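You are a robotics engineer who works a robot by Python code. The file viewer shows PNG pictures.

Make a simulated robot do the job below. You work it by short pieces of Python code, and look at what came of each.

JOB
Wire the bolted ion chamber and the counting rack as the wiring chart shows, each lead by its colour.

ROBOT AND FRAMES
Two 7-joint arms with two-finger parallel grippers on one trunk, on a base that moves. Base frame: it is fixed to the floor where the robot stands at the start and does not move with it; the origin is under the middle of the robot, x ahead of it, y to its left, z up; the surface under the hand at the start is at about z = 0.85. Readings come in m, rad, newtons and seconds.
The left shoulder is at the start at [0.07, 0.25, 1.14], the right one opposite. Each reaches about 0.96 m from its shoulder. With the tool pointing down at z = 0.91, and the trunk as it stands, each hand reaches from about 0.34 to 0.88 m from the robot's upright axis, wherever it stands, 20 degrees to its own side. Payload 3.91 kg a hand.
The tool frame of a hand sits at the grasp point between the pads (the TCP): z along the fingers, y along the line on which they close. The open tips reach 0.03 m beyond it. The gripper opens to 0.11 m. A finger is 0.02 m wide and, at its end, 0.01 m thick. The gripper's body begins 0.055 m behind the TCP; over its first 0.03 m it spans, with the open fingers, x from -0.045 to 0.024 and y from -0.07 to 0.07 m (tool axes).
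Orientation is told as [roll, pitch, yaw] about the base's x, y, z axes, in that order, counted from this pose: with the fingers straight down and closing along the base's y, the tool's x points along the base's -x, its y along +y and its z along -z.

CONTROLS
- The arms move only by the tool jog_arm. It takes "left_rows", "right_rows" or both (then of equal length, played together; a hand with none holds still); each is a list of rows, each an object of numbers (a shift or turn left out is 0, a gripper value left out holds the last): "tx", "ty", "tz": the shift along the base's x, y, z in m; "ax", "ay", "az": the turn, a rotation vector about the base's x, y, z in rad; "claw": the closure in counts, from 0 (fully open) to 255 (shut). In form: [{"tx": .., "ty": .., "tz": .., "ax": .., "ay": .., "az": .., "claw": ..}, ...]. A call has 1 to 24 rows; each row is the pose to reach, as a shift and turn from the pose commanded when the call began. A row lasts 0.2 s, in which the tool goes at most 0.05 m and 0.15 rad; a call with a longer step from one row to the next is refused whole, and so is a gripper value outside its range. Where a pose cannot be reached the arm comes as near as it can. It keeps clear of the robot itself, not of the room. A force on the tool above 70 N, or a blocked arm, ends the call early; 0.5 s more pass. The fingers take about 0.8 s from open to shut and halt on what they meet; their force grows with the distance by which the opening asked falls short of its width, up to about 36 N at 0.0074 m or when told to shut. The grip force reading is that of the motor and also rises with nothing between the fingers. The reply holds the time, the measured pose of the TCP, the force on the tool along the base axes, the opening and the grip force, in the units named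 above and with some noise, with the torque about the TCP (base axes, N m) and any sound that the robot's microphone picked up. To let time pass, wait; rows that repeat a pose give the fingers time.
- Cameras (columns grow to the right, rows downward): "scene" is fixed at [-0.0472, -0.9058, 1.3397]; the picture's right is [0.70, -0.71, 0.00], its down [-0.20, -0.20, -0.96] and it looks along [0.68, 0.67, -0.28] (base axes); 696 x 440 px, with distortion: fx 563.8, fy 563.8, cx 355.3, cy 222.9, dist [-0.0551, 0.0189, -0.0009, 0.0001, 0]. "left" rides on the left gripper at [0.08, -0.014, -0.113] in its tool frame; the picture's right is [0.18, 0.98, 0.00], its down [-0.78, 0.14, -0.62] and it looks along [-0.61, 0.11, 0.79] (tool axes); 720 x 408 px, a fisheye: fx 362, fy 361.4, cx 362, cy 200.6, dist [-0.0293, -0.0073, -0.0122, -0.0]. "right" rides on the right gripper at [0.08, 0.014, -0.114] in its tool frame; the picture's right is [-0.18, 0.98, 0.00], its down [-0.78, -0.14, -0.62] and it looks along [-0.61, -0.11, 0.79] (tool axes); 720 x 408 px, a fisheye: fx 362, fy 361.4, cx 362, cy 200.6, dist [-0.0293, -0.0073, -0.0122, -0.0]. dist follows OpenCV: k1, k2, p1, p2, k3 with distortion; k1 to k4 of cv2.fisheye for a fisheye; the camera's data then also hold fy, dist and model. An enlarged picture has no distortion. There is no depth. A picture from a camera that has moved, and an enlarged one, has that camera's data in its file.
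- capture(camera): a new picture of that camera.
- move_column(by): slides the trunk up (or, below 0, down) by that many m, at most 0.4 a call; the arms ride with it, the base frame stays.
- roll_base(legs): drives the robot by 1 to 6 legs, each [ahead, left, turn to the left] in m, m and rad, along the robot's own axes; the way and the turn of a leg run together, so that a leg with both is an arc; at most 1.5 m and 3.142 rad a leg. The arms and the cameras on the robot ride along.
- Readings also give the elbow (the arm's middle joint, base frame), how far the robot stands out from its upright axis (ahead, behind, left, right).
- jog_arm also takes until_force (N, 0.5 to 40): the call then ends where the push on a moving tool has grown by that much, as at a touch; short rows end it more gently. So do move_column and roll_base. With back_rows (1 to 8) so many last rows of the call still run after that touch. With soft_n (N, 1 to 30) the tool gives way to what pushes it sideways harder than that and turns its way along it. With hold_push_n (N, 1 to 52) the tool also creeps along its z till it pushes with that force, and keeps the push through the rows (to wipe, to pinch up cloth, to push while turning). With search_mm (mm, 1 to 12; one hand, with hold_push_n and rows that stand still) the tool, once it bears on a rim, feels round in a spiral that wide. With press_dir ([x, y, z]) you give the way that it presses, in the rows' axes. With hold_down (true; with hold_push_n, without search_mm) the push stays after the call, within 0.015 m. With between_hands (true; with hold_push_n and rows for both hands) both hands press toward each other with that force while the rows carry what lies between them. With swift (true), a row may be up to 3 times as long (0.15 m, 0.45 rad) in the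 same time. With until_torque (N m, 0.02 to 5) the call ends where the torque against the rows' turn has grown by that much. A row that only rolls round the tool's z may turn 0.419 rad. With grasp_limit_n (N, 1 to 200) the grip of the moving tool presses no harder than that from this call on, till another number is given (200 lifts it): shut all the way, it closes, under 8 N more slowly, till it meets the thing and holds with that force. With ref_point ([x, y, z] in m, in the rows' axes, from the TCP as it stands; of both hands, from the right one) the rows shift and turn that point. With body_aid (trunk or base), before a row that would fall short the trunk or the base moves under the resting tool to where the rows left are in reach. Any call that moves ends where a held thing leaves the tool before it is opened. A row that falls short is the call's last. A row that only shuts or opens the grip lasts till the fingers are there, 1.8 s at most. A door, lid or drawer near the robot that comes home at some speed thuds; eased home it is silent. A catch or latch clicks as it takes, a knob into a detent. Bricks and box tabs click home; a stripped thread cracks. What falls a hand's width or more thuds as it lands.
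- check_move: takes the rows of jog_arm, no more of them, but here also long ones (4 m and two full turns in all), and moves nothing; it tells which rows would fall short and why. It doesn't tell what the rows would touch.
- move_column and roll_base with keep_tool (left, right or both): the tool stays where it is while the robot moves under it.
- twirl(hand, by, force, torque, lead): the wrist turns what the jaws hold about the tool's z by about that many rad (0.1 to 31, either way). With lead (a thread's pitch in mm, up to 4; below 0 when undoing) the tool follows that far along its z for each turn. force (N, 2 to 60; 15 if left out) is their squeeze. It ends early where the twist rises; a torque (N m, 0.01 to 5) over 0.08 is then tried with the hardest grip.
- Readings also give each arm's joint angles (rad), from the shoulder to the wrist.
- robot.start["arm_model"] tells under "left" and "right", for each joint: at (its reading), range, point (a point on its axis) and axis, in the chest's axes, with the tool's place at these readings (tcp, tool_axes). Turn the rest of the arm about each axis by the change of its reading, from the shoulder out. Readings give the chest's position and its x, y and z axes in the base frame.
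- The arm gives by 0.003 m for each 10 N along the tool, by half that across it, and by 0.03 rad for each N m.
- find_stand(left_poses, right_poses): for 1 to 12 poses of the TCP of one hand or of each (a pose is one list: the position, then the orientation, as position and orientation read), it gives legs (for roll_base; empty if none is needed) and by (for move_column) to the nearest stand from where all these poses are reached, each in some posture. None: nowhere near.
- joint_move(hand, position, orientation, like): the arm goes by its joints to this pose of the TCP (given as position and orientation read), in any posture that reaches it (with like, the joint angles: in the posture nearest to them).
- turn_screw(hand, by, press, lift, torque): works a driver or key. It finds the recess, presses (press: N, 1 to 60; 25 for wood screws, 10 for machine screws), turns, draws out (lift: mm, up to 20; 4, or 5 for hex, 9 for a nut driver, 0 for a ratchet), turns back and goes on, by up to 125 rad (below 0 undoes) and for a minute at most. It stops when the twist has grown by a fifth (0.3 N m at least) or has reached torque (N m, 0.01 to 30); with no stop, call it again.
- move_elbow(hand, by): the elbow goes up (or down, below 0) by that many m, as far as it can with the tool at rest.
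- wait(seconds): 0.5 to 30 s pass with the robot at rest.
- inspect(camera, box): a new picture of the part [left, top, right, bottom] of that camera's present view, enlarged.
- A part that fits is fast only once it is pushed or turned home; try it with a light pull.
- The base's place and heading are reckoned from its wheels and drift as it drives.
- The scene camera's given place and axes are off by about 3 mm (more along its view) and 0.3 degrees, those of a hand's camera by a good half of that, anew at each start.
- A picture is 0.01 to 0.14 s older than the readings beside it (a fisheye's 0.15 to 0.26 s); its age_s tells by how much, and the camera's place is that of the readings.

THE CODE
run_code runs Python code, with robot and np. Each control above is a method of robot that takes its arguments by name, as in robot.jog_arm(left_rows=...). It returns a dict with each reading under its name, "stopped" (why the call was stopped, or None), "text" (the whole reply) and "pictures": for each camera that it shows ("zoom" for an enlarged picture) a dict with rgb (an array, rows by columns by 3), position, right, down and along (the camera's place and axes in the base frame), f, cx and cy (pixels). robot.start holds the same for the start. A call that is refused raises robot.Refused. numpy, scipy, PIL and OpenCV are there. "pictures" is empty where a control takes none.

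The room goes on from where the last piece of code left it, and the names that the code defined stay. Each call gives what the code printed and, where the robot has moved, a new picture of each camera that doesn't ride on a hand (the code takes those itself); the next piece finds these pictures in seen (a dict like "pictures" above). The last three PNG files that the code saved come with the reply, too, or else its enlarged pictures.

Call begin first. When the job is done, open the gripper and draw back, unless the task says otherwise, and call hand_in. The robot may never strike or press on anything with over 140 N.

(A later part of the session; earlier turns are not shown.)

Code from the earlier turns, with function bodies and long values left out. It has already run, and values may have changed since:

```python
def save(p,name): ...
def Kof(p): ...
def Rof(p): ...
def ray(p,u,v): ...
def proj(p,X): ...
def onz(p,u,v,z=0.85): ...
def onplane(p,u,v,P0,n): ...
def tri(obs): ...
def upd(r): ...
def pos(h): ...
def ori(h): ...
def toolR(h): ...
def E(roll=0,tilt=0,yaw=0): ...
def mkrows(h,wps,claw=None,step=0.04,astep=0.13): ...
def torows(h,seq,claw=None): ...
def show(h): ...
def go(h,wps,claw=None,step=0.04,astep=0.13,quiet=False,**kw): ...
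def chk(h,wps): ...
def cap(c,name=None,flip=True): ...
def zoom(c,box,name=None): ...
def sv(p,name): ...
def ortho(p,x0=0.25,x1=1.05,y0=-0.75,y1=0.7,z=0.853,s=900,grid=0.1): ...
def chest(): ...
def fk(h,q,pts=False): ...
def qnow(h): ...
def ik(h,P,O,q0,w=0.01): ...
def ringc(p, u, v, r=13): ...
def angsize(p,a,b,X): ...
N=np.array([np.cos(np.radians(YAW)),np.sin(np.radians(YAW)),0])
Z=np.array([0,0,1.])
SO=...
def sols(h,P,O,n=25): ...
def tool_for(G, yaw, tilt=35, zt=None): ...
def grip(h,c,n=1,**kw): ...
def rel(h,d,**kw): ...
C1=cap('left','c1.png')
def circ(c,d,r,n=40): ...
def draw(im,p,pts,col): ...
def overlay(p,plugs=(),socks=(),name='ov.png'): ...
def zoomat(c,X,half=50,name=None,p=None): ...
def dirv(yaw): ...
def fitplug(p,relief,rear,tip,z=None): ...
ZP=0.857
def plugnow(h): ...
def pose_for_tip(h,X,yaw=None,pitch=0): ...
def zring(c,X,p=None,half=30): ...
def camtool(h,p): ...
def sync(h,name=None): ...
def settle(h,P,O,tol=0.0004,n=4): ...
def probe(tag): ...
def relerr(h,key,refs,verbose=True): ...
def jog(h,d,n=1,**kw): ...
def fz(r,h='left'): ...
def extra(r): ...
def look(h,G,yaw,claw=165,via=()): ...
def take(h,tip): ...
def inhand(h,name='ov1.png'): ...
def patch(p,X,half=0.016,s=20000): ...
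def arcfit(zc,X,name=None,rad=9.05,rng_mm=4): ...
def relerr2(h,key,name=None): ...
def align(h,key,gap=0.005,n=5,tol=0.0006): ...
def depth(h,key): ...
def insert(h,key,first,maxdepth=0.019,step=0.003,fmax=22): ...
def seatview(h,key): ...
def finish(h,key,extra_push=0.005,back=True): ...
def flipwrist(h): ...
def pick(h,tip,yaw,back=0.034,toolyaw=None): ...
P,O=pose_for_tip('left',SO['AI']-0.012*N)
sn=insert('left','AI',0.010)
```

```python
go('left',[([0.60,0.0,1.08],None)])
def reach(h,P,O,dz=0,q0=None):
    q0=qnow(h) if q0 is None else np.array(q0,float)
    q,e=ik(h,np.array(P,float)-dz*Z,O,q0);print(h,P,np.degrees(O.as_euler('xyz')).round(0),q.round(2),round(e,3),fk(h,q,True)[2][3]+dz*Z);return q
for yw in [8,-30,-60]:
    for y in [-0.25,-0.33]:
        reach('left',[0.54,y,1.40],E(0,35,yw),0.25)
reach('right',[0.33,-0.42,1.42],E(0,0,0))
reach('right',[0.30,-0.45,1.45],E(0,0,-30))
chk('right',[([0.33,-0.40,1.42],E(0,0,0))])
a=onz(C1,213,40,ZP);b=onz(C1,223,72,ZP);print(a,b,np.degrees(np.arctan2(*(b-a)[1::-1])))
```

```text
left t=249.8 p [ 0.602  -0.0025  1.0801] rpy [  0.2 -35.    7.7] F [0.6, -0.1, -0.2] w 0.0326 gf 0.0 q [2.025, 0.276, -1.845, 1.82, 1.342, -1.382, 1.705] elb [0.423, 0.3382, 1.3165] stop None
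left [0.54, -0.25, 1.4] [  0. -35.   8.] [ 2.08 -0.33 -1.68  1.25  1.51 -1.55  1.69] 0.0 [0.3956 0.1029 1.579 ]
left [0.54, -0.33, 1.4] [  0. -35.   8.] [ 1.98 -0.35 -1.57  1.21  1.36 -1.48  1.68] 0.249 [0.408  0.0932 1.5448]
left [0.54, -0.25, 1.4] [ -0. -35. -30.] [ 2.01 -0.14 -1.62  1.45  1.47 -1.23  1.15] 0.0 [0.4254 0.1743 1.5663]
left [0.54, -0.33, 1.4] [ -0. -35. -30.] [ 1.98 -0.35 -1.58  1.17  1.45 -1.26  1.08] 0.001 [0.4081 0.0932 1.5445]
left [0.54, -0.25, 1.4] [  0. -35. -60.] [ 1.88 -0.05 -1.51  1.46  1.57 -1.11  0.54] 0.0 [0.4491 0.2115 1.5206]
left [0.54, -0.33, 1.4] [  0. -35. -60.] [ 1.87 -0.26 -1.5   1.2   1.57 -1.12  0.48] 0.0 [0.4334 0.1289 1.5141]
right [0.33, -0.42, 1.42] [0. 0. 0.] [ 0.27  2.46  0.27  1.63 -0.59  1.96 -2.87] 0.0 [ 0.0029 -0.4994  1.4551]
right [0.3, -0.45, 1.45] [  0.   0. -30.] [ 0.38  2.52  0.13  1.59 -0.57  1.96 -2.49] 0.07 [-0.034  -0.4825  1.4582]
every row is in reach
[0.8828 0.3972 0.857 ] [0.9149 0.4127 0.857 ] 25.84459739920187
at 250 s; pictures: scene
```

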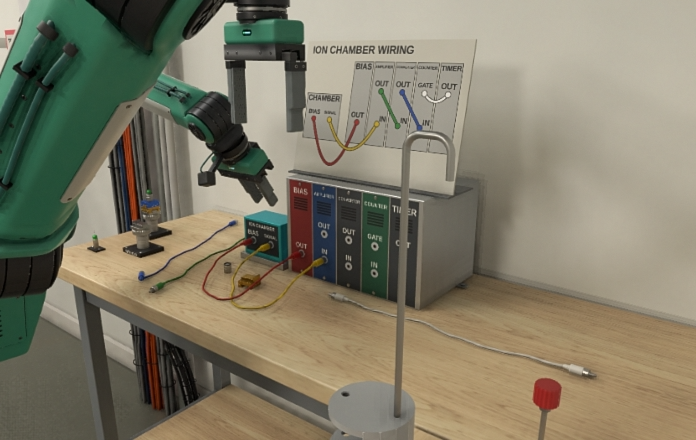

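```python
def segdist(a,b,c,d):
    s=np.linspace(0,1,30);A=a+np.outer(s,b-a);B=c+np.outer(s,d-c);return np.linalg.norm(A[:,None]-B[None],axis=2).min()
HOOK=(np.array([0.259,-0.653,0.85]),np.array([0.259,-0.653,1.29]));HOOK2=(np.array([0.259,-0.653,1.29]),np.array([0.28,-0.69,1.27]))
def clear(q,dz=0):
    t,R,P,A=fk('right',q,True);ch=[P[1],P[3],P[5],t];ch=[c+dz*Z for c in ch]
    return min(segdist(ch[i],ch[i+1],*H) for i in range(3) for H in (HOOK,HOOK2))
qa=qnow('right');qb0=np.array([2.2,0.7,-2.0,1.6,-1.2,1.7,-2.0])
for P,O in [([0.62,-0.52,1.25],E(0,0,0)),([0.62,-0.52,1.2],E(0,35,-40)),([0.775,-0.60,0.88],E(0,35,-85)),([0.72,-0.24,0.99],E(0,35,8)),([0.72,-0.17,0.99],E(0,35,8))]:
    for q0 in (qb0,np.array([2.2,0.7,-2.0,1.6,1.9,-1.7,1.1])):
        q=reach('right',P,O,0,q0);print('   clear',clear(q))
qb=reach('right',[0.55,-0.50,1.28],E(0,0,0),0,qb0)
for s in np.linspace(0,1,9):
    q=qa+(qb-qa)*s;t,R,P,A=fk('right',q,True);print(t,P[3],P[5],round(clear(q,0.3),3))
```

```text
right [0.62, -0.52, 1.25] [0. 0. 0.] [ 2.19  0.93 -1.82  1.11 -1.36  1.96 -2.95] 0.018 [ 0.2794 -0.5589  1.2936]
   clear 0.0963762140552021
right [0.62, -0.52, 1.25] [0. 0. 0.] [ 2.27  0.9  -1.97  1.09  1.87 -1.91  0.15] 0.0 [ 0.2741 -0.5534  1.3115]
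   clear 0.10298002812113116
right [0.62, -0.52, 1.2] [  0. -35. -40.] [ 2.36  1.12 -2.07  1.66 -1.79  1.52 -2.  ] 0.0 [ 0.2086 -0.6032  1.2767]
   clear 0.066856537721745
right [0.62, -0.52, 1.2] [  0. -35. -40.] [ 2.36  1.12 -2.06  1.66  1.35 -1.52  1.14] 0.0 [ 0.2091 -0.6035  1.2754]
   clear 0.06631901857466979
right [0.775, -0.6, 0.88] [ -0. -35. -85.] [ 1.62  0.56 -2.3   0.62 -1.6   1.19 -1.49] 0.0 [ 0.4161 -0.4505  1.1522]
   clear 0.2540236529897353
right [0.775, -0.6, 0.88] [ -0. -35. -85.] [ 1.61  0.56 -2.28  0.62  1.53 -1.2   1.65] 0.0 [ 0.4156 -0.4513  1.1508]
   clear 0.25314121015355107
right [0.72, -0.24, 0.99] [  0. -35.   8.] [ 1.89  0.75 -2.04  1.68 -1.86  0.89 -2.2 ] 0.0 [ 0.3601 -0.5113  1.2361]
   clear 0.1742058160372096
right [0.72, -0.24, 0.99] [  0. -35.   8.] [ 1.88  0.76 -2.02  1.68  1.28 -0.9   0.94] 0.0 [ 0.3601 -0.512   1.2341]
   clear 0.1736231486202197
right [0.72, -0.17, 0.99] [  0. -35.   8.] [ 1.88  0.62 -2.01  1.67 -1.89  0.93 -2.06] 0.0 [ 0.3925 -0.4678  1.2415]
   clear 0.22831953434958402
right [0.72, -0.17, 0.99] [  0. -35.   8.] [ 1.87  0.62 -2.    1.67  1.24 -0.94  1.07] 0.0 [ 0.3926 -0.4686  1.2391]
   clear 0.2277692769409258
right [0.55, -0.5, 1.28] [0. 0. 0.] [ 2.48  1.   -2.07  1.33 -1.19  1.96 -2.86] 0.0 [ 0.2186 -0.578   1.3237]
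[ 0.3931 -0.3024  1.2832] [ 0.1243 -0.5499  1.4088] [ 0.3929 -0.3029  1.4732] 0.416
[ 0.3829 -0.414   1.2983] [ 0.0507 -0.5907  1.3588] [ 0.3635 -0.4379  1.4858] 0.401
[ 0.371  -0.5019  1.2751] [ 0.0153 -0.6219  1.2877] [ 0.3387 -0.5535  1.4551] 0.342
[ 0.3809 -0.5509  1.2284] [ 0.0222 -0.642   1.2171] [ 0.3453 -0.6288  1.3979] 0.287
[ 0.4172 -0.5591  1.1841] [ 0.0642 -0.6502  1.168 ] [ 0.3892 -0.655   1.3458] 0.25
[ 0.4676 -0.5379  1.1626] [ 0.1251 -0.6467  1.1547] [ 0.4543 -0.6365  1.3245] 0.208
[ 0.5149 -0.5076  1.1715] [ 0.1837 -0.6326  1.1818] [ 0.5148 -0.5899  1.3428] 0.207
[ 0.5459 -0.4899  1.2106] [ 0.2198 -0.6091  1.2432] [ 0.5503 -0.5374  1.3945] 0.26
[ 0.55 -0.5   1.28] [ 0.2186 -0.578   1.3237] [ 0.55   -0.4999  1.47  ] 0.337
at 250 s; pictures: none, as the robot has not moved
```

```python
go('right',[([0.33,-0.39,1.41],E(0,0,0))])
G=[0.889,0.400];P,O=tool_for(G+[ZP],26)
chk('left',[([0.62,0.3,1.10],E(0,35,20)),([0.80,0.36,1.03],O),(P,O)])
zb=look('left',G,26,via=[([0.62,0.3,1.10],E(0,35,20)),([0.80,0.36,1.03],O)])
```

```text
right t=252.0 p [ 0.3298 -0.3898  1.4108] rpy [0.1 0.  0. ] F [0.0, 0.3, -0.3] w 0.11 gf 0.0 q [0.204, 2.335, 0.501, 1.698, -0.614, 2.011, -2.656] elb [0.029, -0.5338, 1.4306] stop None
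every row is in reach
left t=256.5 p [0.8623 0.3883 0.9414] rpy [  0.  -35.1  26. ] F [-0.5, 0.7, 0.6] w 0.0385 gf 0.0 q [1.689, 0.567, -1.991, 0.983, 1.319, -0.956, 1.045] elb [0.4141, 0.4487, 1.1799] stop None
at 257 s; pictures: scene, full.png, z.png
```

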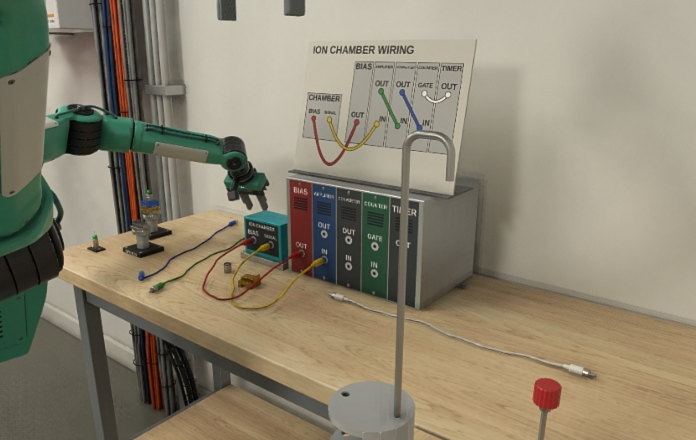

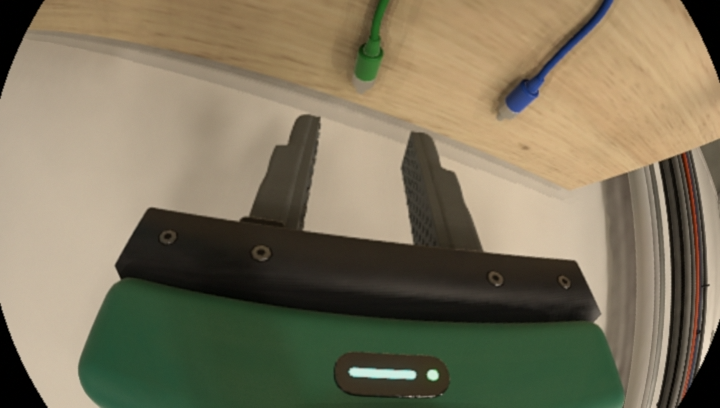

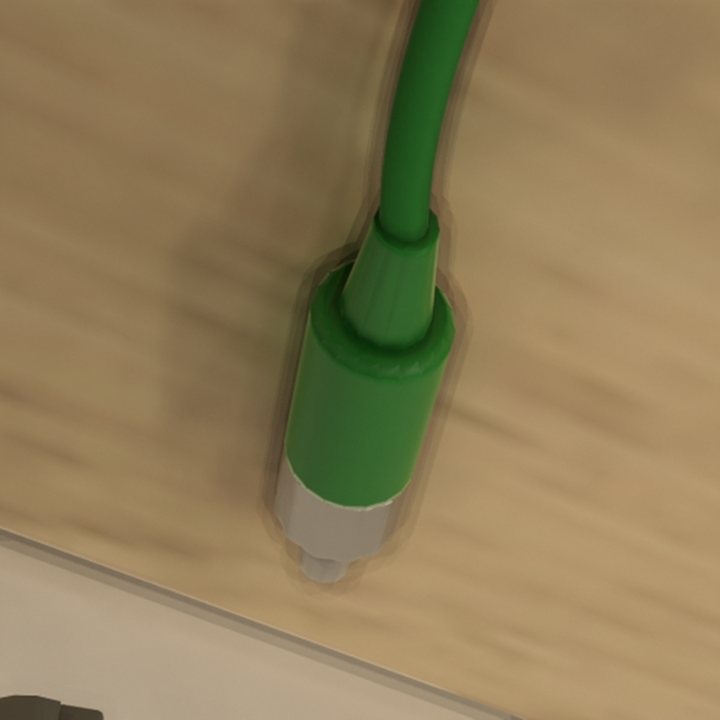

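```python
print(onz(zb,260,625,0.85))
tip,yaw=fitplug(zb,(407,228),(383,319),(324,567))
pick('left',tip,yaw,back=0.033)
take('left',tip)
rel('left',[-0.025,-0.01,0.06],step=0.015)
zc=inhand('left')
```

```text
[0.9406 0.4205 0.85  ]
lens 0.0406858753670604 0.011647437517329565 yaw 26.220250123394717 tip [0.9166 0.4146 0.857 ]
err [-1.0615 -0.49    0.9897] [-0.7457 -0.2675  2.5614]
err [-1.1615 -0.29    0.7897] [-1.2918 -0.711  -1.3969]
left t=262.9 p [0.8756 0.3947 0.8812] rpy [ -0.3 -35.   26.1] F [-0.3, -0.5, -1.0] w 0.0123 gf 35.7 q [1.578, 0.51, -1.995, 0.841, 1.333, -0.857, 1.009] elb [0.4305, 0.4303, 1.1431] stop None
hold (array([-0.0234,  0.    ,  0.0455]), array([-0.8201,  0.    ,  0.5723]))
left t=264.4 p [0.8518 0.3865 0.9408] rpy [  0.2 -34.9  25.8] F [0.1, 0.2, -0.1] w 0.0123 gf 36.0 q [1.723, 0.586, -2.033, 1.04, 1.328, -0.956, 1.079] elb [0.4131, 0.4566, 1.1885] stop None
at 264 s; pictures: scene, ov0.png, ov1.png
```

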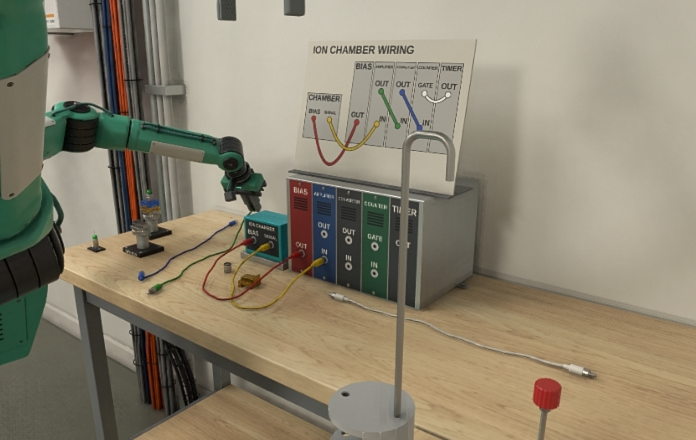

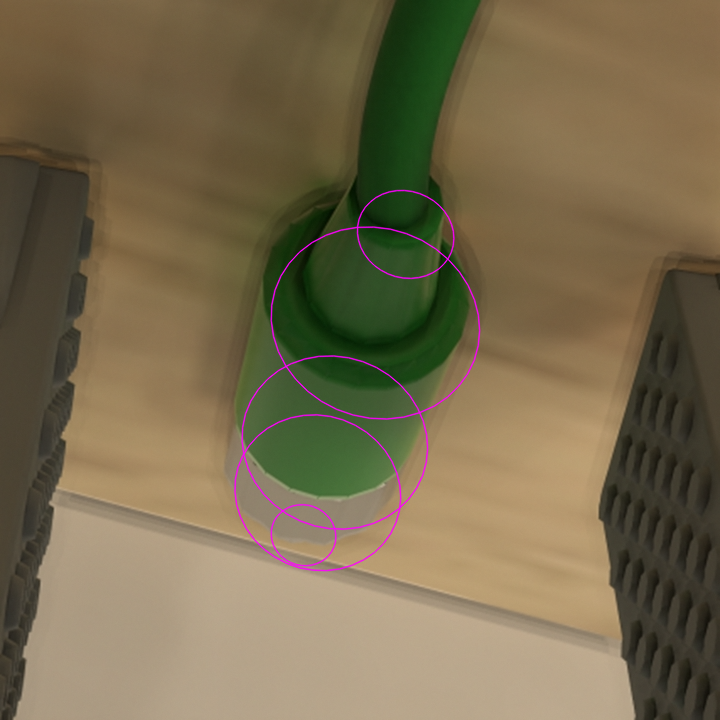

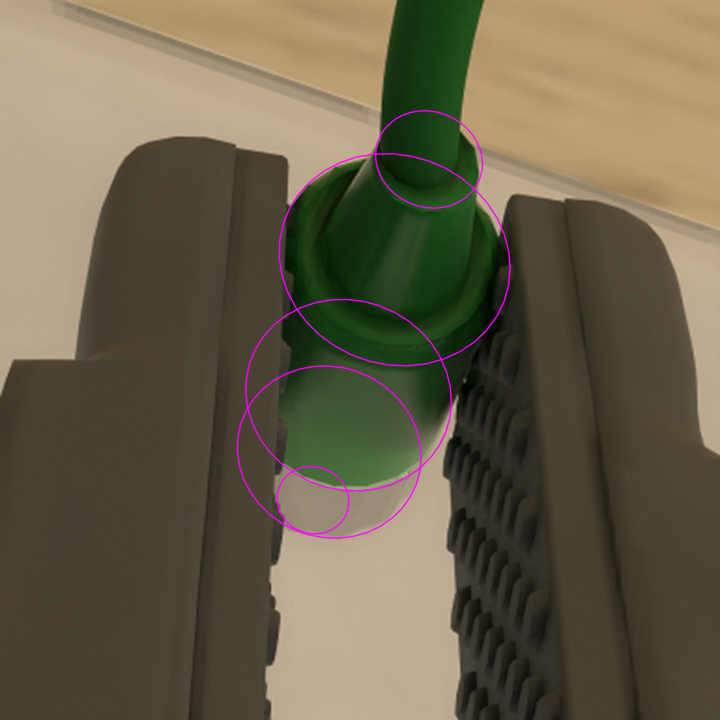

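```python
go('left',[([0.80,0.365,1.08],None),([0.70,0.32,1.23],None)],step=0.015)
r=upd(robot.move_column(by=0.22,keep_tool='left'));show('left');print(extra(r),r['chest position'])
go('left',[([0.59,0.27,1.32],None),([0.52,0.245,1.355],None)],step=0.012)
z=zoom('scene',[60,130,300,320],'z0.png')
go('left',[([0.515,0.24,1.40],None),([0.515,0.24,1.46],None)],step=0.008)
z=zoom('scene',[60,130,300,320],'z1.png')
```

```text
left t=269.8 p [0.698  0.3188 1.2292] rpy [  0.2 -34.9  25.7] F [0.6, -0.4, 0.4] w 0.0123 gf 36.0 q [2.241, 0.74, -1.93, 1.545, 1.48, -1.471, 1.19] elb [0.3163, 0.5059, 1.3296] stop None
left t=274.0 p [0.6974 0.3181 1.228 ] rpy [  0.2 -34.9  25.8] F [0.3, 0.1, 0.1] w 0.0123 gf 35.7 q [1.981, 0.803, -2.079, 1.742, 1.19, -1.213, 1.482] elb [0.3394, 0.5242, 1.4717] stop None
[] [0.0031, -0.0008, 1.3617]
left t=278.7 p [0.5206 0.246  1.3583] rpy [  0.2 -34.9  25.7] F [0.2, 0.4, -0.4] w 0.0123 gf 36.1 q [2.286, 0.862, -1.925, 2.201, 1.452, -1.569, 1.714] elb [0.2836, 0.543, 1.5383] stop None
left t=283.3 p [0.5137 0.2386 1.4573] rpy [  0.2 -34.9  25.7] F [-0.5, -0.3, -0.7] w 0.0123 gf 36.1 q [2.419, 0.82, -1.829, 2.07, 1.63, -1.679, 1.593] elb [0.2626, 0.532, 1.5739] stop None
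at 284 s; pictures: scene, z0.png, z1.png
```

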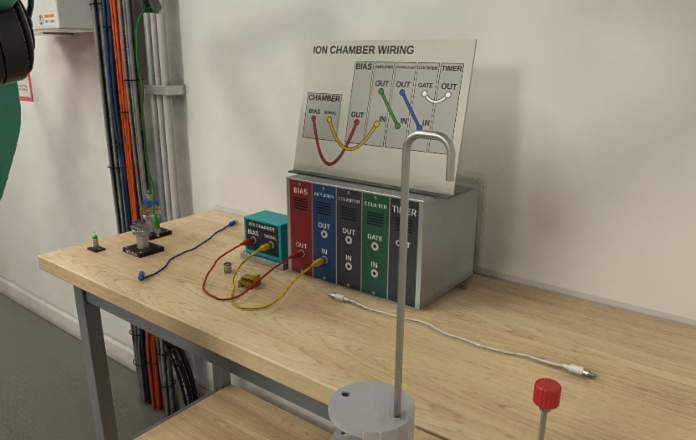

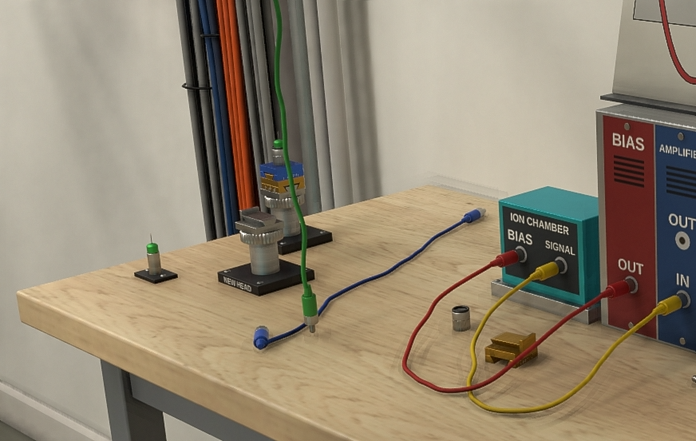

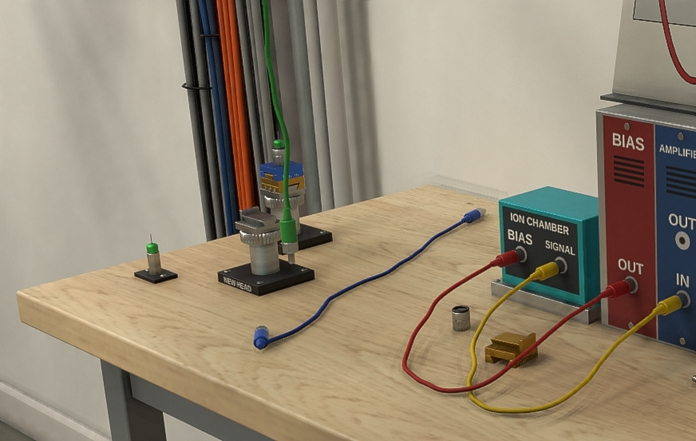

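```python
wp=[([0.53,0.0,1.45],E(0,35,-10)),([0.56,-0.31,1.44],E(0,35,-50))]
chk('left',wp+[([0.56,-0.31,1.34],None)])
go('left',wp,step=0.012,astep=0.06)
upd(robot.wait(seconds=2))
go('left',[([0.56,-0.31,1.37],None)],step=0.01)
upd(robot.wait(seconds=1))
z=zoom('scene',[230,200,530,420],'z0.png');pr=cap('right','full.png')
```

```text
every row is in reach
left t=298.4 p [ 0.561  -0.3052  1.44  ] rpy [ -0.1 -35.3 -50.2] F [-0.2, 0.0, 0.3] w 0.0123 gf 36.0 q [2.044, -0.225, -1.522, 1.15, 1.686, -1.171, 0.588] elb [0.4124, 0.1435, 1.5429] stop None
left t=302.9 p [ 0.561  -0.3125  1.3704] rpy [ -0.1 -35.3 -50.2] F [-0.2, 0.1, -1.2] w 0.0123 gf 35.6 q [1.969, -0.229, -1.597, 1.227, 1.606, -1.084, 0.668] elb [0.426, 0.1391, 1.5109] stop None
at 304 s; pictures: scene, z0.png, full.png
```

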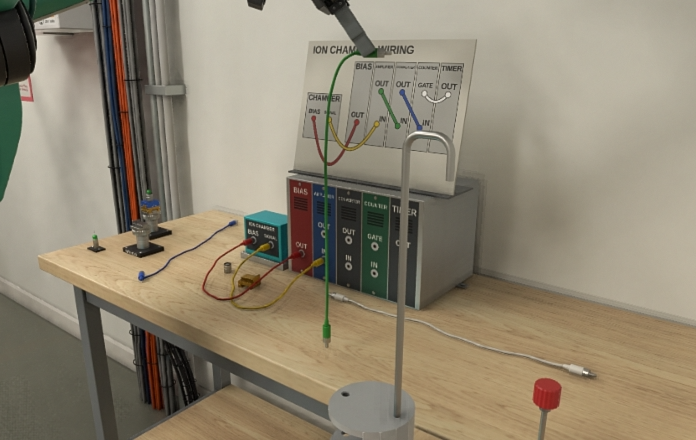

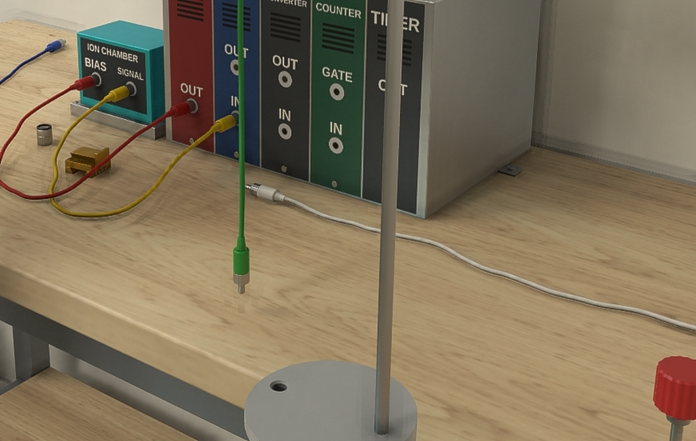

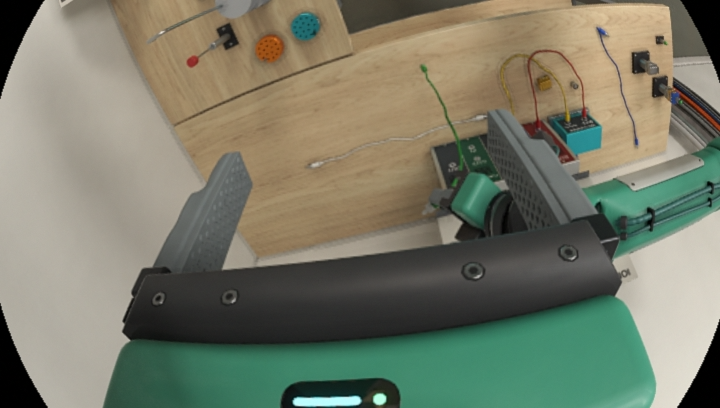

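```python
print(tri([(z,241,292),(pr,422,66)]))
go('left',[([0.57,-0.305,1.352],None),([0.58,-0.22,1.335],None),([0.585,-0.14,1.295],E(0,35,-35)),([0.59,-0.07,1.23],E(0,35,-20))],step=0.012,astep=0.06)
z=zoom('scene',[200,150,530,420],'z0.png')
```

```text
(array([ 0.5283, -0.2727,  0.8669]), array([0.0005, 0.0005]))
left t=310.4 p [ 0.5897 -0.0686  1.2317] rpy [ -0.1 -35.4 -20.1] F [0.1, 0.5, 0.7] w 0.0123 gf 35.9 q [1.923, 0.23, -1.887, 1.84, 1.211, -1.087, 1.417] elb [0.4425, 0.3215, 1.491] stop None
at 311 s; pictures: scene, z0.png
```

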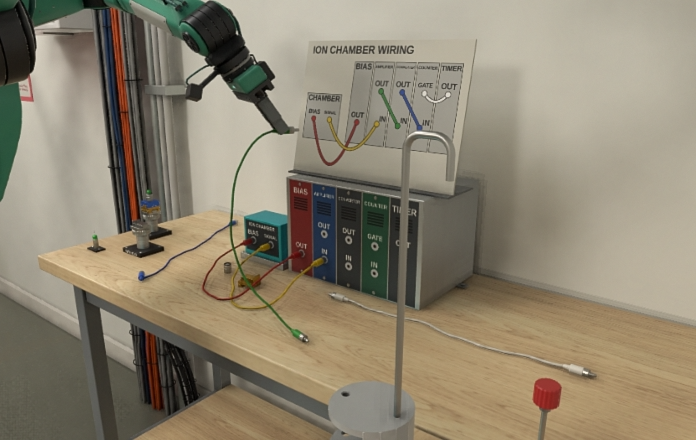

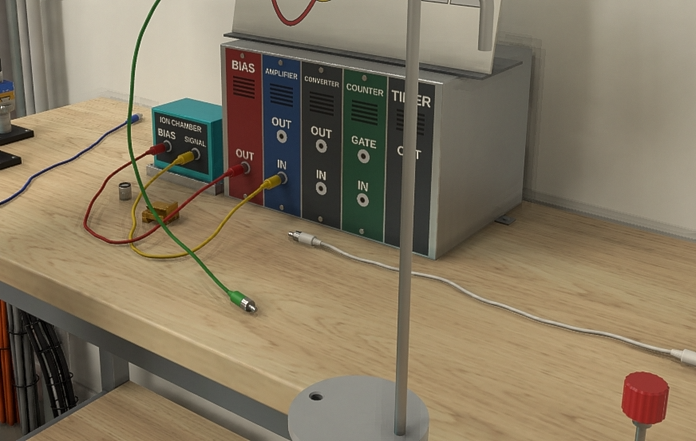

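```python
go('left',[([0.66,-0.12,1.22],E(0,35,8))],step=0.012,astep=0.06)
r=upd(robot.move_column(by=-0.11));show('left')
z=zoom('scene',[200,150,530,420],'z0.png')
r=upd(robot.move_column(by=-0.11));show('left');print(r['chest position'])
z=zoom('scene',[200,150,530,420],'z1.png')
```

```text
left t=313.3 p [ 0.6607 -0.1203  1.2193] rpy [  0.1 -34.6   8.1] F [0.3, -0.3, 0.2] w 0.0123 gf 35.9 q [1.866, -0.049, -1.908, 1.407, 1.302, -1.295, 1.674] elb [0.4521, 0.2136, 1.47] stop None
left t=315.4 p [ 0.6593 -0.121   1.1099] rpy [  0.1 -34.6   8.1] F [-0.6, 0.2, 0.2] w 0.0123 gf 35.5 q [1.869, -0.051, -1.915, 1.407, 1.306, -1.288, 1.676] elb [0.4543, 0.2108, 1.366] stop None
left t=317.3 p [ 0.6586 -0.1198  0.9999] rpy [  0.1 -34.6   8. ] F [0.5, -0.2, 0.5] w 0.0123 gf 36.3 q [1.871, -0.051, -1.913, 1.405, 1.309, -1.292, 1.672] elb [0.4521, 0.2073, 1.2566] stop None
[0.0034, -0.0018, 1.1428]
at 317 s; pictures: scene, z0.png, z1.png
```

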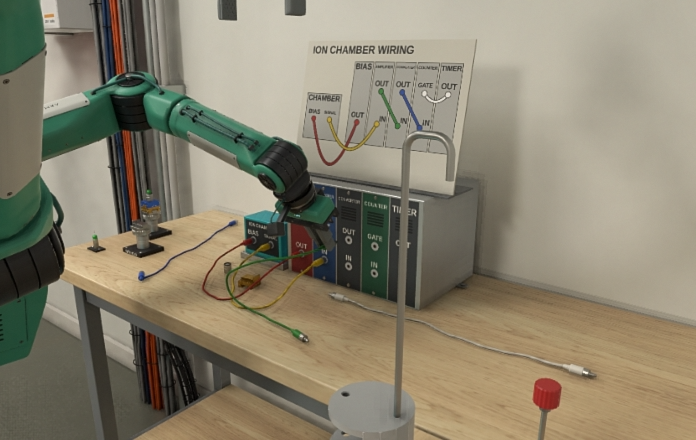

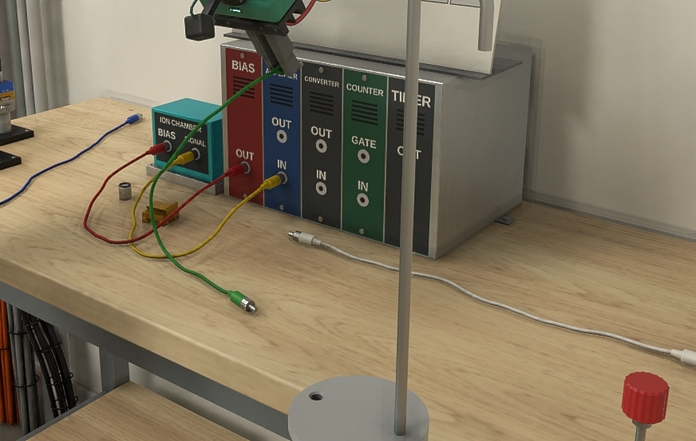

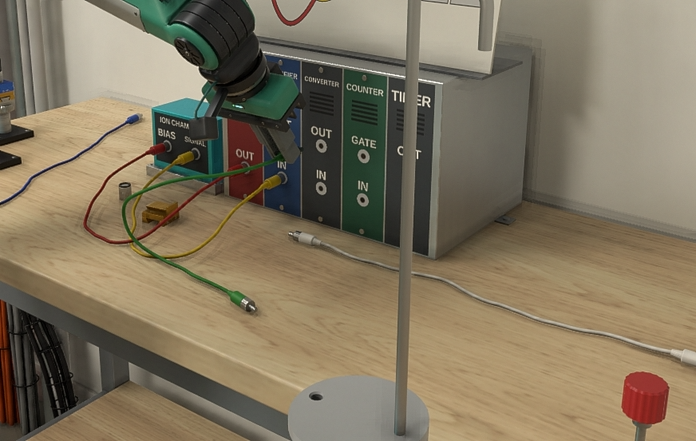

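```python
P,O=pose_for_tip('left',SO['VI']-0.012*N);print(P)
go('left',[(P+[-0.01,0,0.02],O),(P,O)],step=0.012,astep=0.1)
z=zoom('scene',[200,150,530,420],'z.png')
e=align('left','VI',gap=0.006)
```

```text
[ 0.6981 -0.1073  0.9287]
left t=320.0 p [ 0.699  -0.1089  0.9265] rpy [  0.  -35.1   8. ] F [-0.1, -0.1, -0.1] w 0.0123 gf 35.9 q [1.751, -0.066, -1.986, 1.288, 1.218, -1.19, 1.648] elb [0.4627, 0.2024, 1.2055] stop None
off [-0.45 -0.25] q 52.9 to socket N,T,Z mm [11.31  1.86 -0.61] dir [0.   0.28]
off [-0.25 -0.8 ] q 46.9 to socket N,T,Z mm [ 6.55  0.03 -0.12] dir [0.03 0.3 ]
at 322 s; pictures: scene, z.png, arc.png, ov0.png
```

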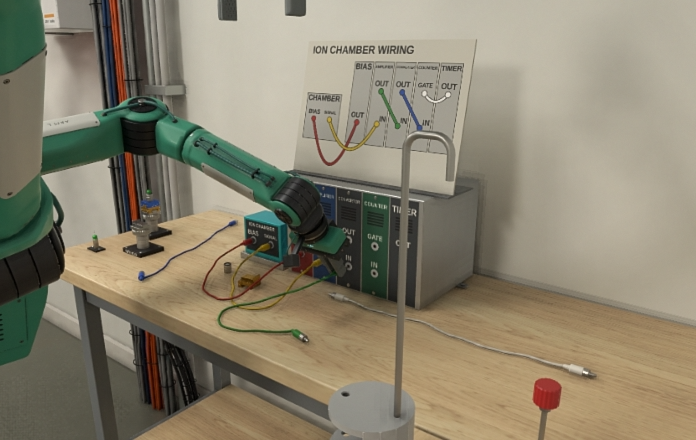

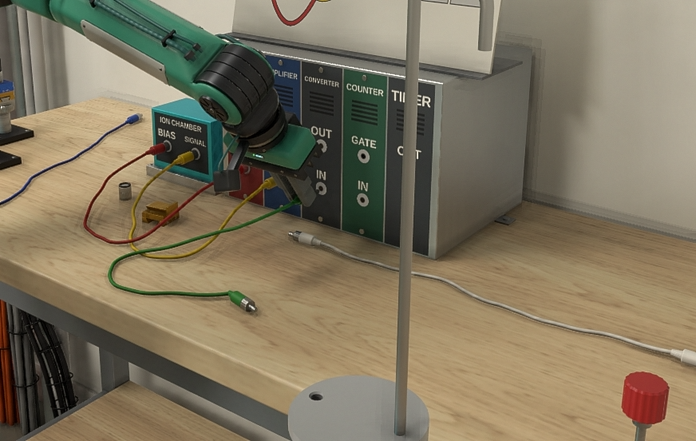

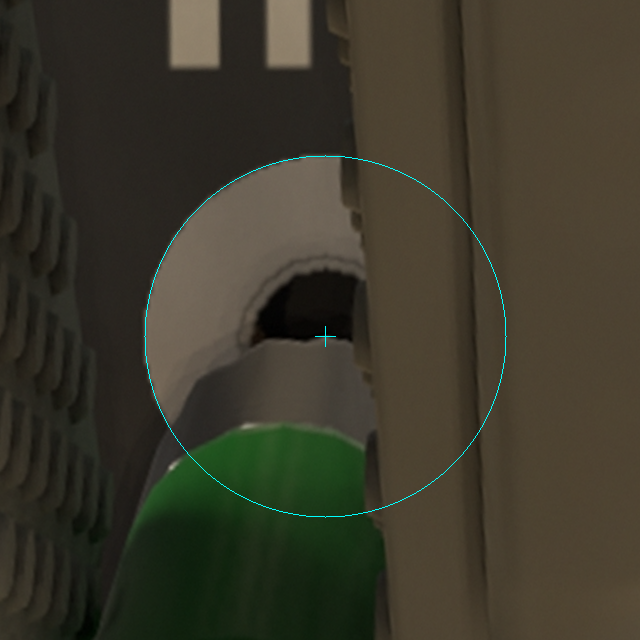

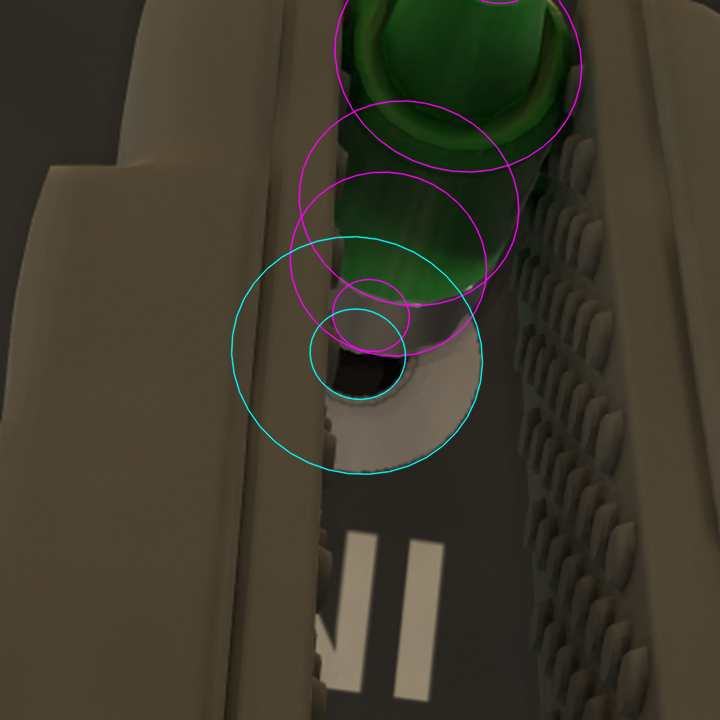

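```python
jog('left',-0.0004*Z,1)
sn=insert('left','VI',0.010);print(sn)
if sn: finish('left','VI',extra_push=0.004)
else: seatview('left','VI')
```

```text
first [-4.8  1.4  0. ] [] depth 2.2
0 [-8.3  2.4  0.4] [] depth 3.4
1 [-11.9   4.7   0.2] [] depth 5.7
2 [-10.4   2.3   0.1] ['heard: snap'] depth 8.6
True
home [-19.2   4.2   1.9] [] depth 9.0
pull 8 [ 0.1 -2.3  0.6] depth 8.9
[-3.3 -1.   1.8] []
left t=336.7 p [ 0.7206 -0.1029  0.9264] rpy [ -0.1 -35.1   8.2] F [-0.2, -0.3, -0.7] w 0.032 gf 0.1 q [1.744, -0.07, -1.995, 1.222, 1.241, -1.161, 1.588] elb [0.4646, 0.2046, 1.2009] stop None
left t=338.9 p [ 0.6692 -0.1105  0.9914] rpy [ -0.2 -35.1   8.2] F [0.8, 0.2, -0.3] w 0.032 gf 0.0 q [1.855, -0.031, -1.925, 1.403, 1.283, -1.272, 1.669] elb [0.4552, 0.2153, 1.2507] stop None
at 339 s; pictures: scene, full.png, zc.png, zs.png
```

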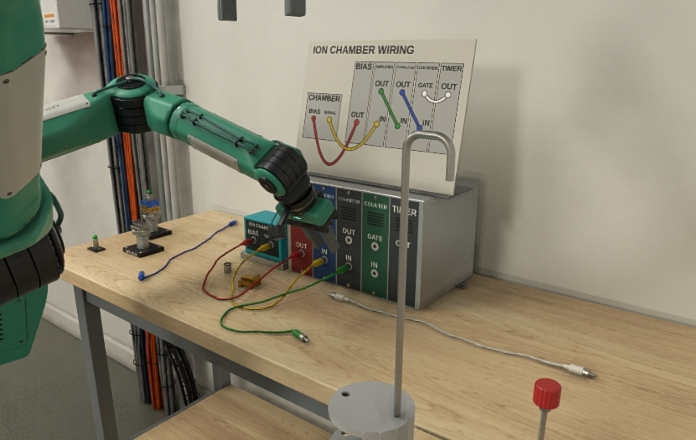

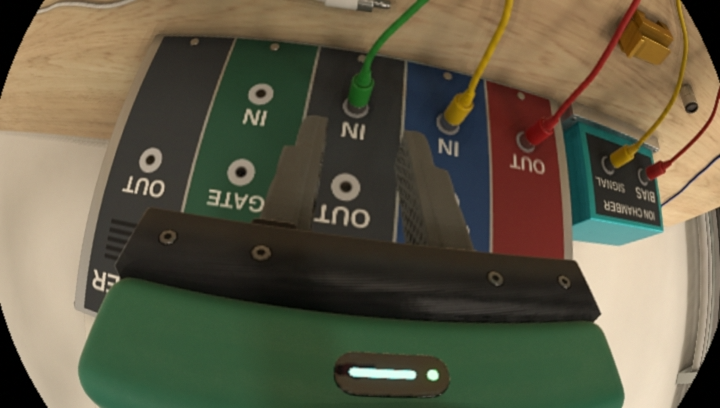

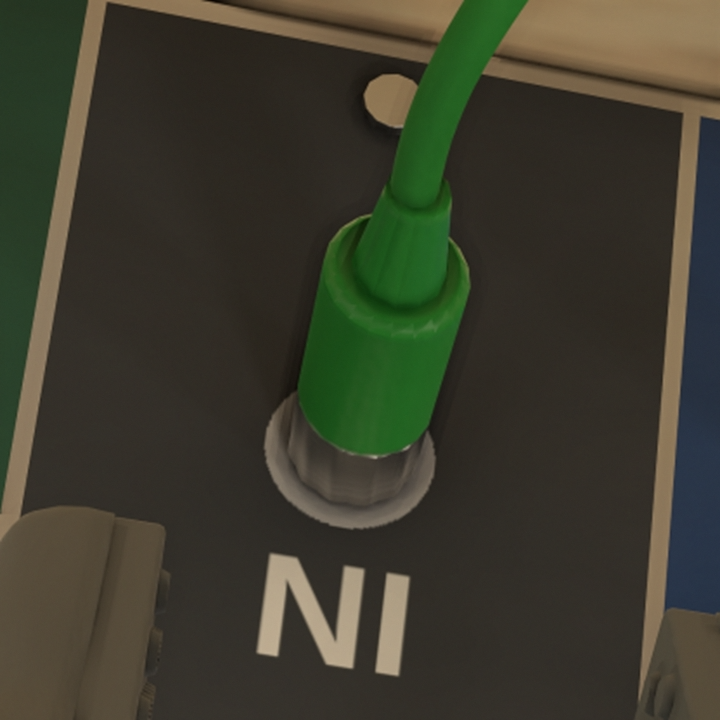

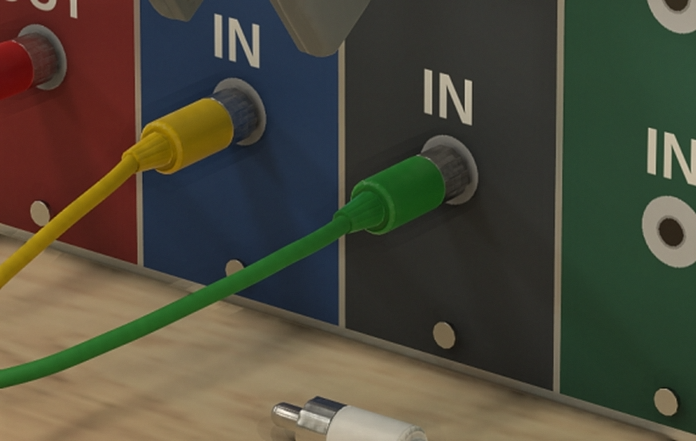

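```python
def finish(h,key,extra_push=0.004,back=True):
    r=jog(h,extra_push*N,3,until_force=9);F=fz(r,h);print('home',F,extra(r),'depth %.1f'%(depth(h,key)*1000))
    if F[0]<-8: r=jog(h,-0.004*N,2)
    for i in range(9):
        r=jog(h,-0.0012*N,1);r2=upd(robot.wait(seconds=0.5));F=fz(r2,h)
        if extra(r) or extra(r2): print(extra(r),extra(r2))
        if F[0]>2.0: break
    print('pull',i,F,'depth %.1f'%(depth(h,key)*1000))
    r=jog(h,0.002*N,2);print(fz(r,h),extra(r))
    grip(h,180,3)
    if back:
        rel(h,-0.03*N+0.045*Z,step=0.012,quiet=True);rel(h,-0.02*N+0.02*Z,step=0.02)
        p=cap(h,'full.png');zoomat(h,SO[key]-0.015*N,50,'zc.png',p=p);zoomat('scene',SO[key]-0.04*N,40,'zs.png')
a=onz(z,233,295,ZP);b=onz(z,254,309,ZP);G=a+(b-a)*0.3;yw=np.degrees(np.arctan2(*(b-a)[1::-1]));print(G,yw)
zb=look('left',G,yw,via=[([0.60,-0.10,1.03],E(0,35,-20)),([0.545,-0.15,1.0],E(0,35,yw))])
```

```text
[ 0.5359 -0.1892  0.857 ] -96.59421954849108
left t=342.7 p [ 0.5386 -0.1559  0.9421] rpy [  0.  -34.9 -96.4] F [-0.6, 0.2, -1.0] w 0.0394 gf 0.1 q [1.58, 0.201, -1.705, 1.602, 1.784, -0.859, -0.372] elb [0.4669, 0.3099, 1.1497] stop None
at 343 s; pictures: scene, full.png, z.png
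```

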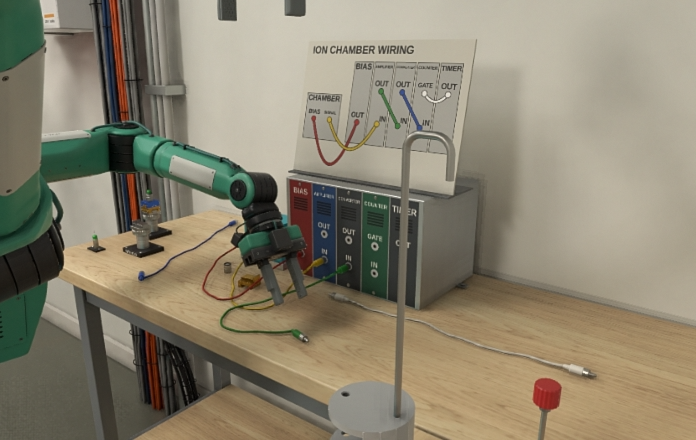

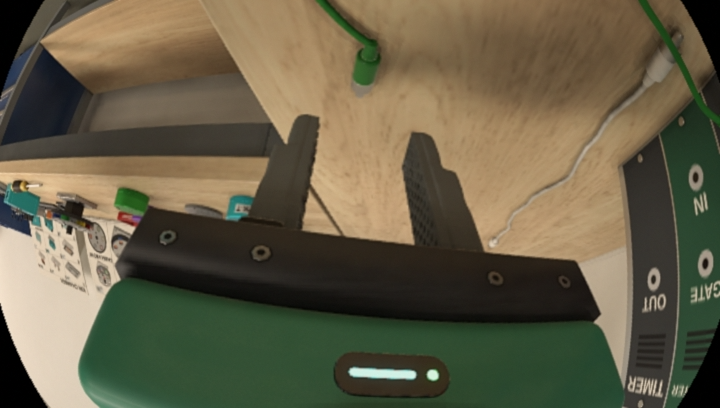

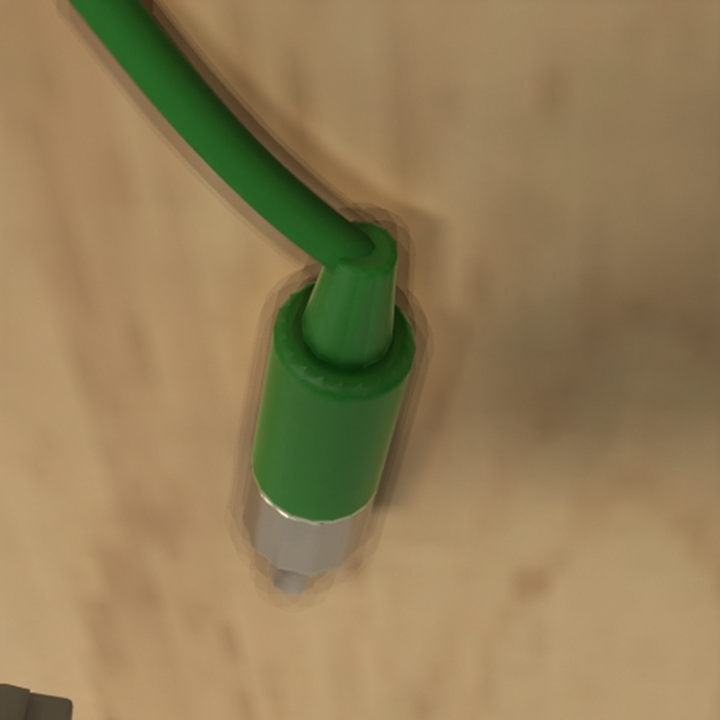

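```python
tip,yaw=fitplug(zb,(364,249),(344,337),(290,580))
pick('left',tip,yaw,back=0.033)
take('left',tip)
rel('left',[0.0,0.015,0.07],step=0.015)
zc=inhand('left')
```

```text
lens 0.04110463973930294 0.011615312121950385 yaw -95.73691194526205 tip [ 0.5301 -0.2231  0.857 ]
err [ 0.2405 -1.9457  0.2897] [-1.2088 -1.2558  0.7826]
left t=347.6 p [ 0.5352 -0.1812  0.881 ] rpy [ -0.3 -35.1 -95.3] F [0.5, 0.4, 0.5] w 0.0126 gf 35.9 q [1.511, 0.134, -1.772, 1.541, 1.724, -0.771, -0.353] elb [0.4679, 0.2846, 1.117] stop None
hold (array([-0.0207,  0.    ,  0.0443]), array([-0.8173, -0.    ,  0.5762]))
left t=349.1 p [ 0.5339 -0.167   0.9513] rpy [ -0.3 -35.1 -95.3] F [0.2, -0.3, -1.1] w 0.0126 gf 35.3 q [1.616, 0.183, -1.716, 1.607, 1.803, -0.841, -0.332] elb [0.4677, 0.3038, 1.1588] stop None
at 349 s; pictures: scene, ov0.png, ov1.png
```

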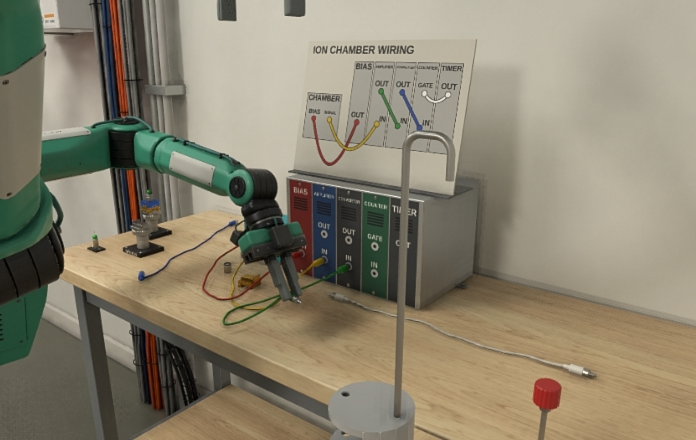

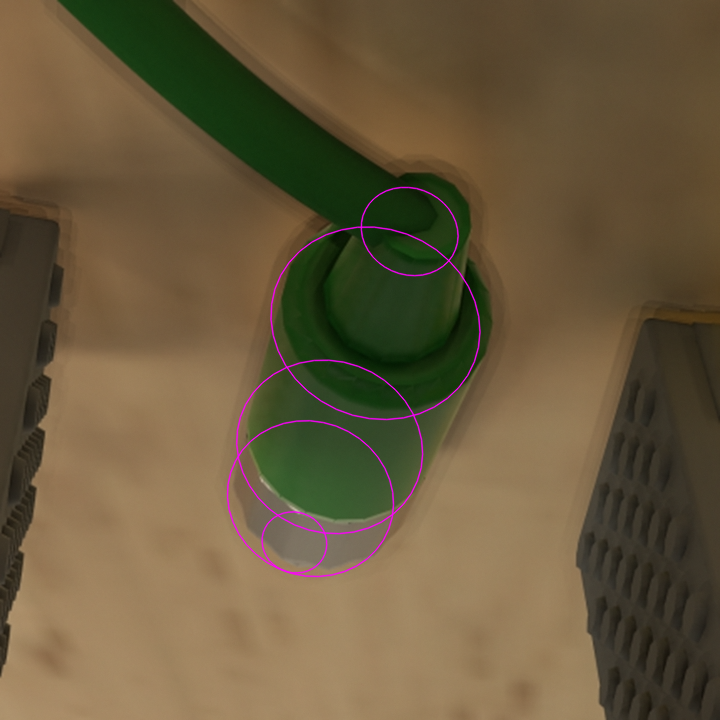

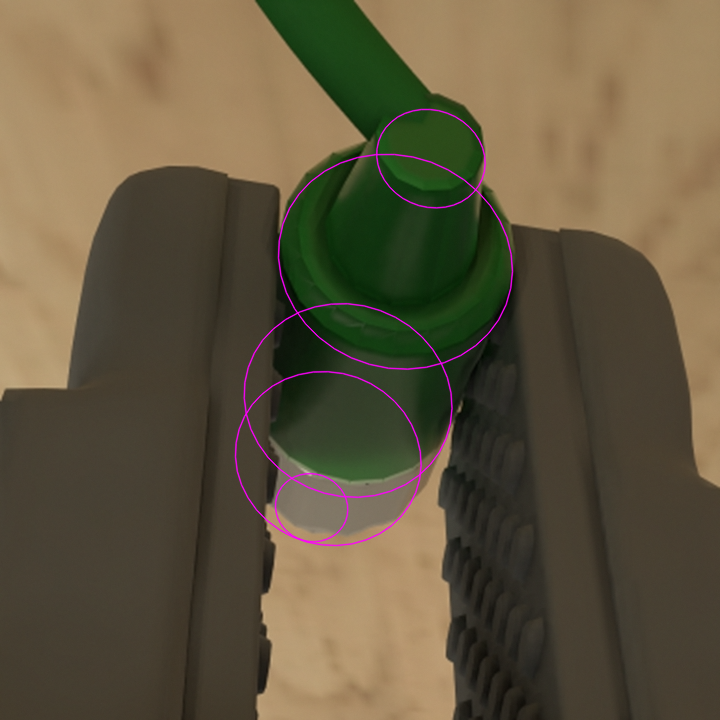

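```python
SO['AO']=np.array([0.7452,-0.032,0.9648])
P,O=pose_for_tip('left',SO['AO']-0.012*N);print(P)
go('left',[([0.57,-0.12,1.0],E(0,35,-50)),([0.64,-0.06,1.01],E(0,35,0)),(P+[-0.01,0,0.005],O),(P,O)],step=0.015,astep=0.1)
z=zoom('scene',[200,150,530,420],'z.png')
e=align('left','AO',gap=0.006)
```

```text
[ 0.6913 -0.0397  0.989 ]
left t=354.0 p [ 0.6933 -0.0388  0.99  ] rpy [  0.  -35.2   7.9] F [-0.3, -0.4, 0.0] w 0.0125 gf 36.1 q [1.854, 0.126, -1.937, 1.491, 1.241, -1.236, 1.613] elb [0.4538, 0.2837, 1.2471] stop None
off [-0.15  0.35] q 46.6 to socket N,T,Z mm [ 9.55 -0.14 -1.85] dir [-0.12  0.16]
off [-0.3 -1.2] q 47.9 to socket N,T,Z mm [ 8.83  0.54 -0.77] dir [-0.14  0.09]
off [-0.05 -1.1 ] q 46.9 to socket N,T,Z mm [ 5.15 -0.24  1.03] dir [-0.14  0.06]
off [-0.55 -1.  ] q 44.8 to socket N,T,Z mm [ 5.16 -0.73  1.15] dir [-0.15  0.06]
off [ 0.  -1.7] q 47.9 to socket N,T,Z mm [ 6.87  0.38 -0.12] dir [-0.1   0.08]
at 359 s; pictures: scene, z.png, arc.png, ov0.png
```

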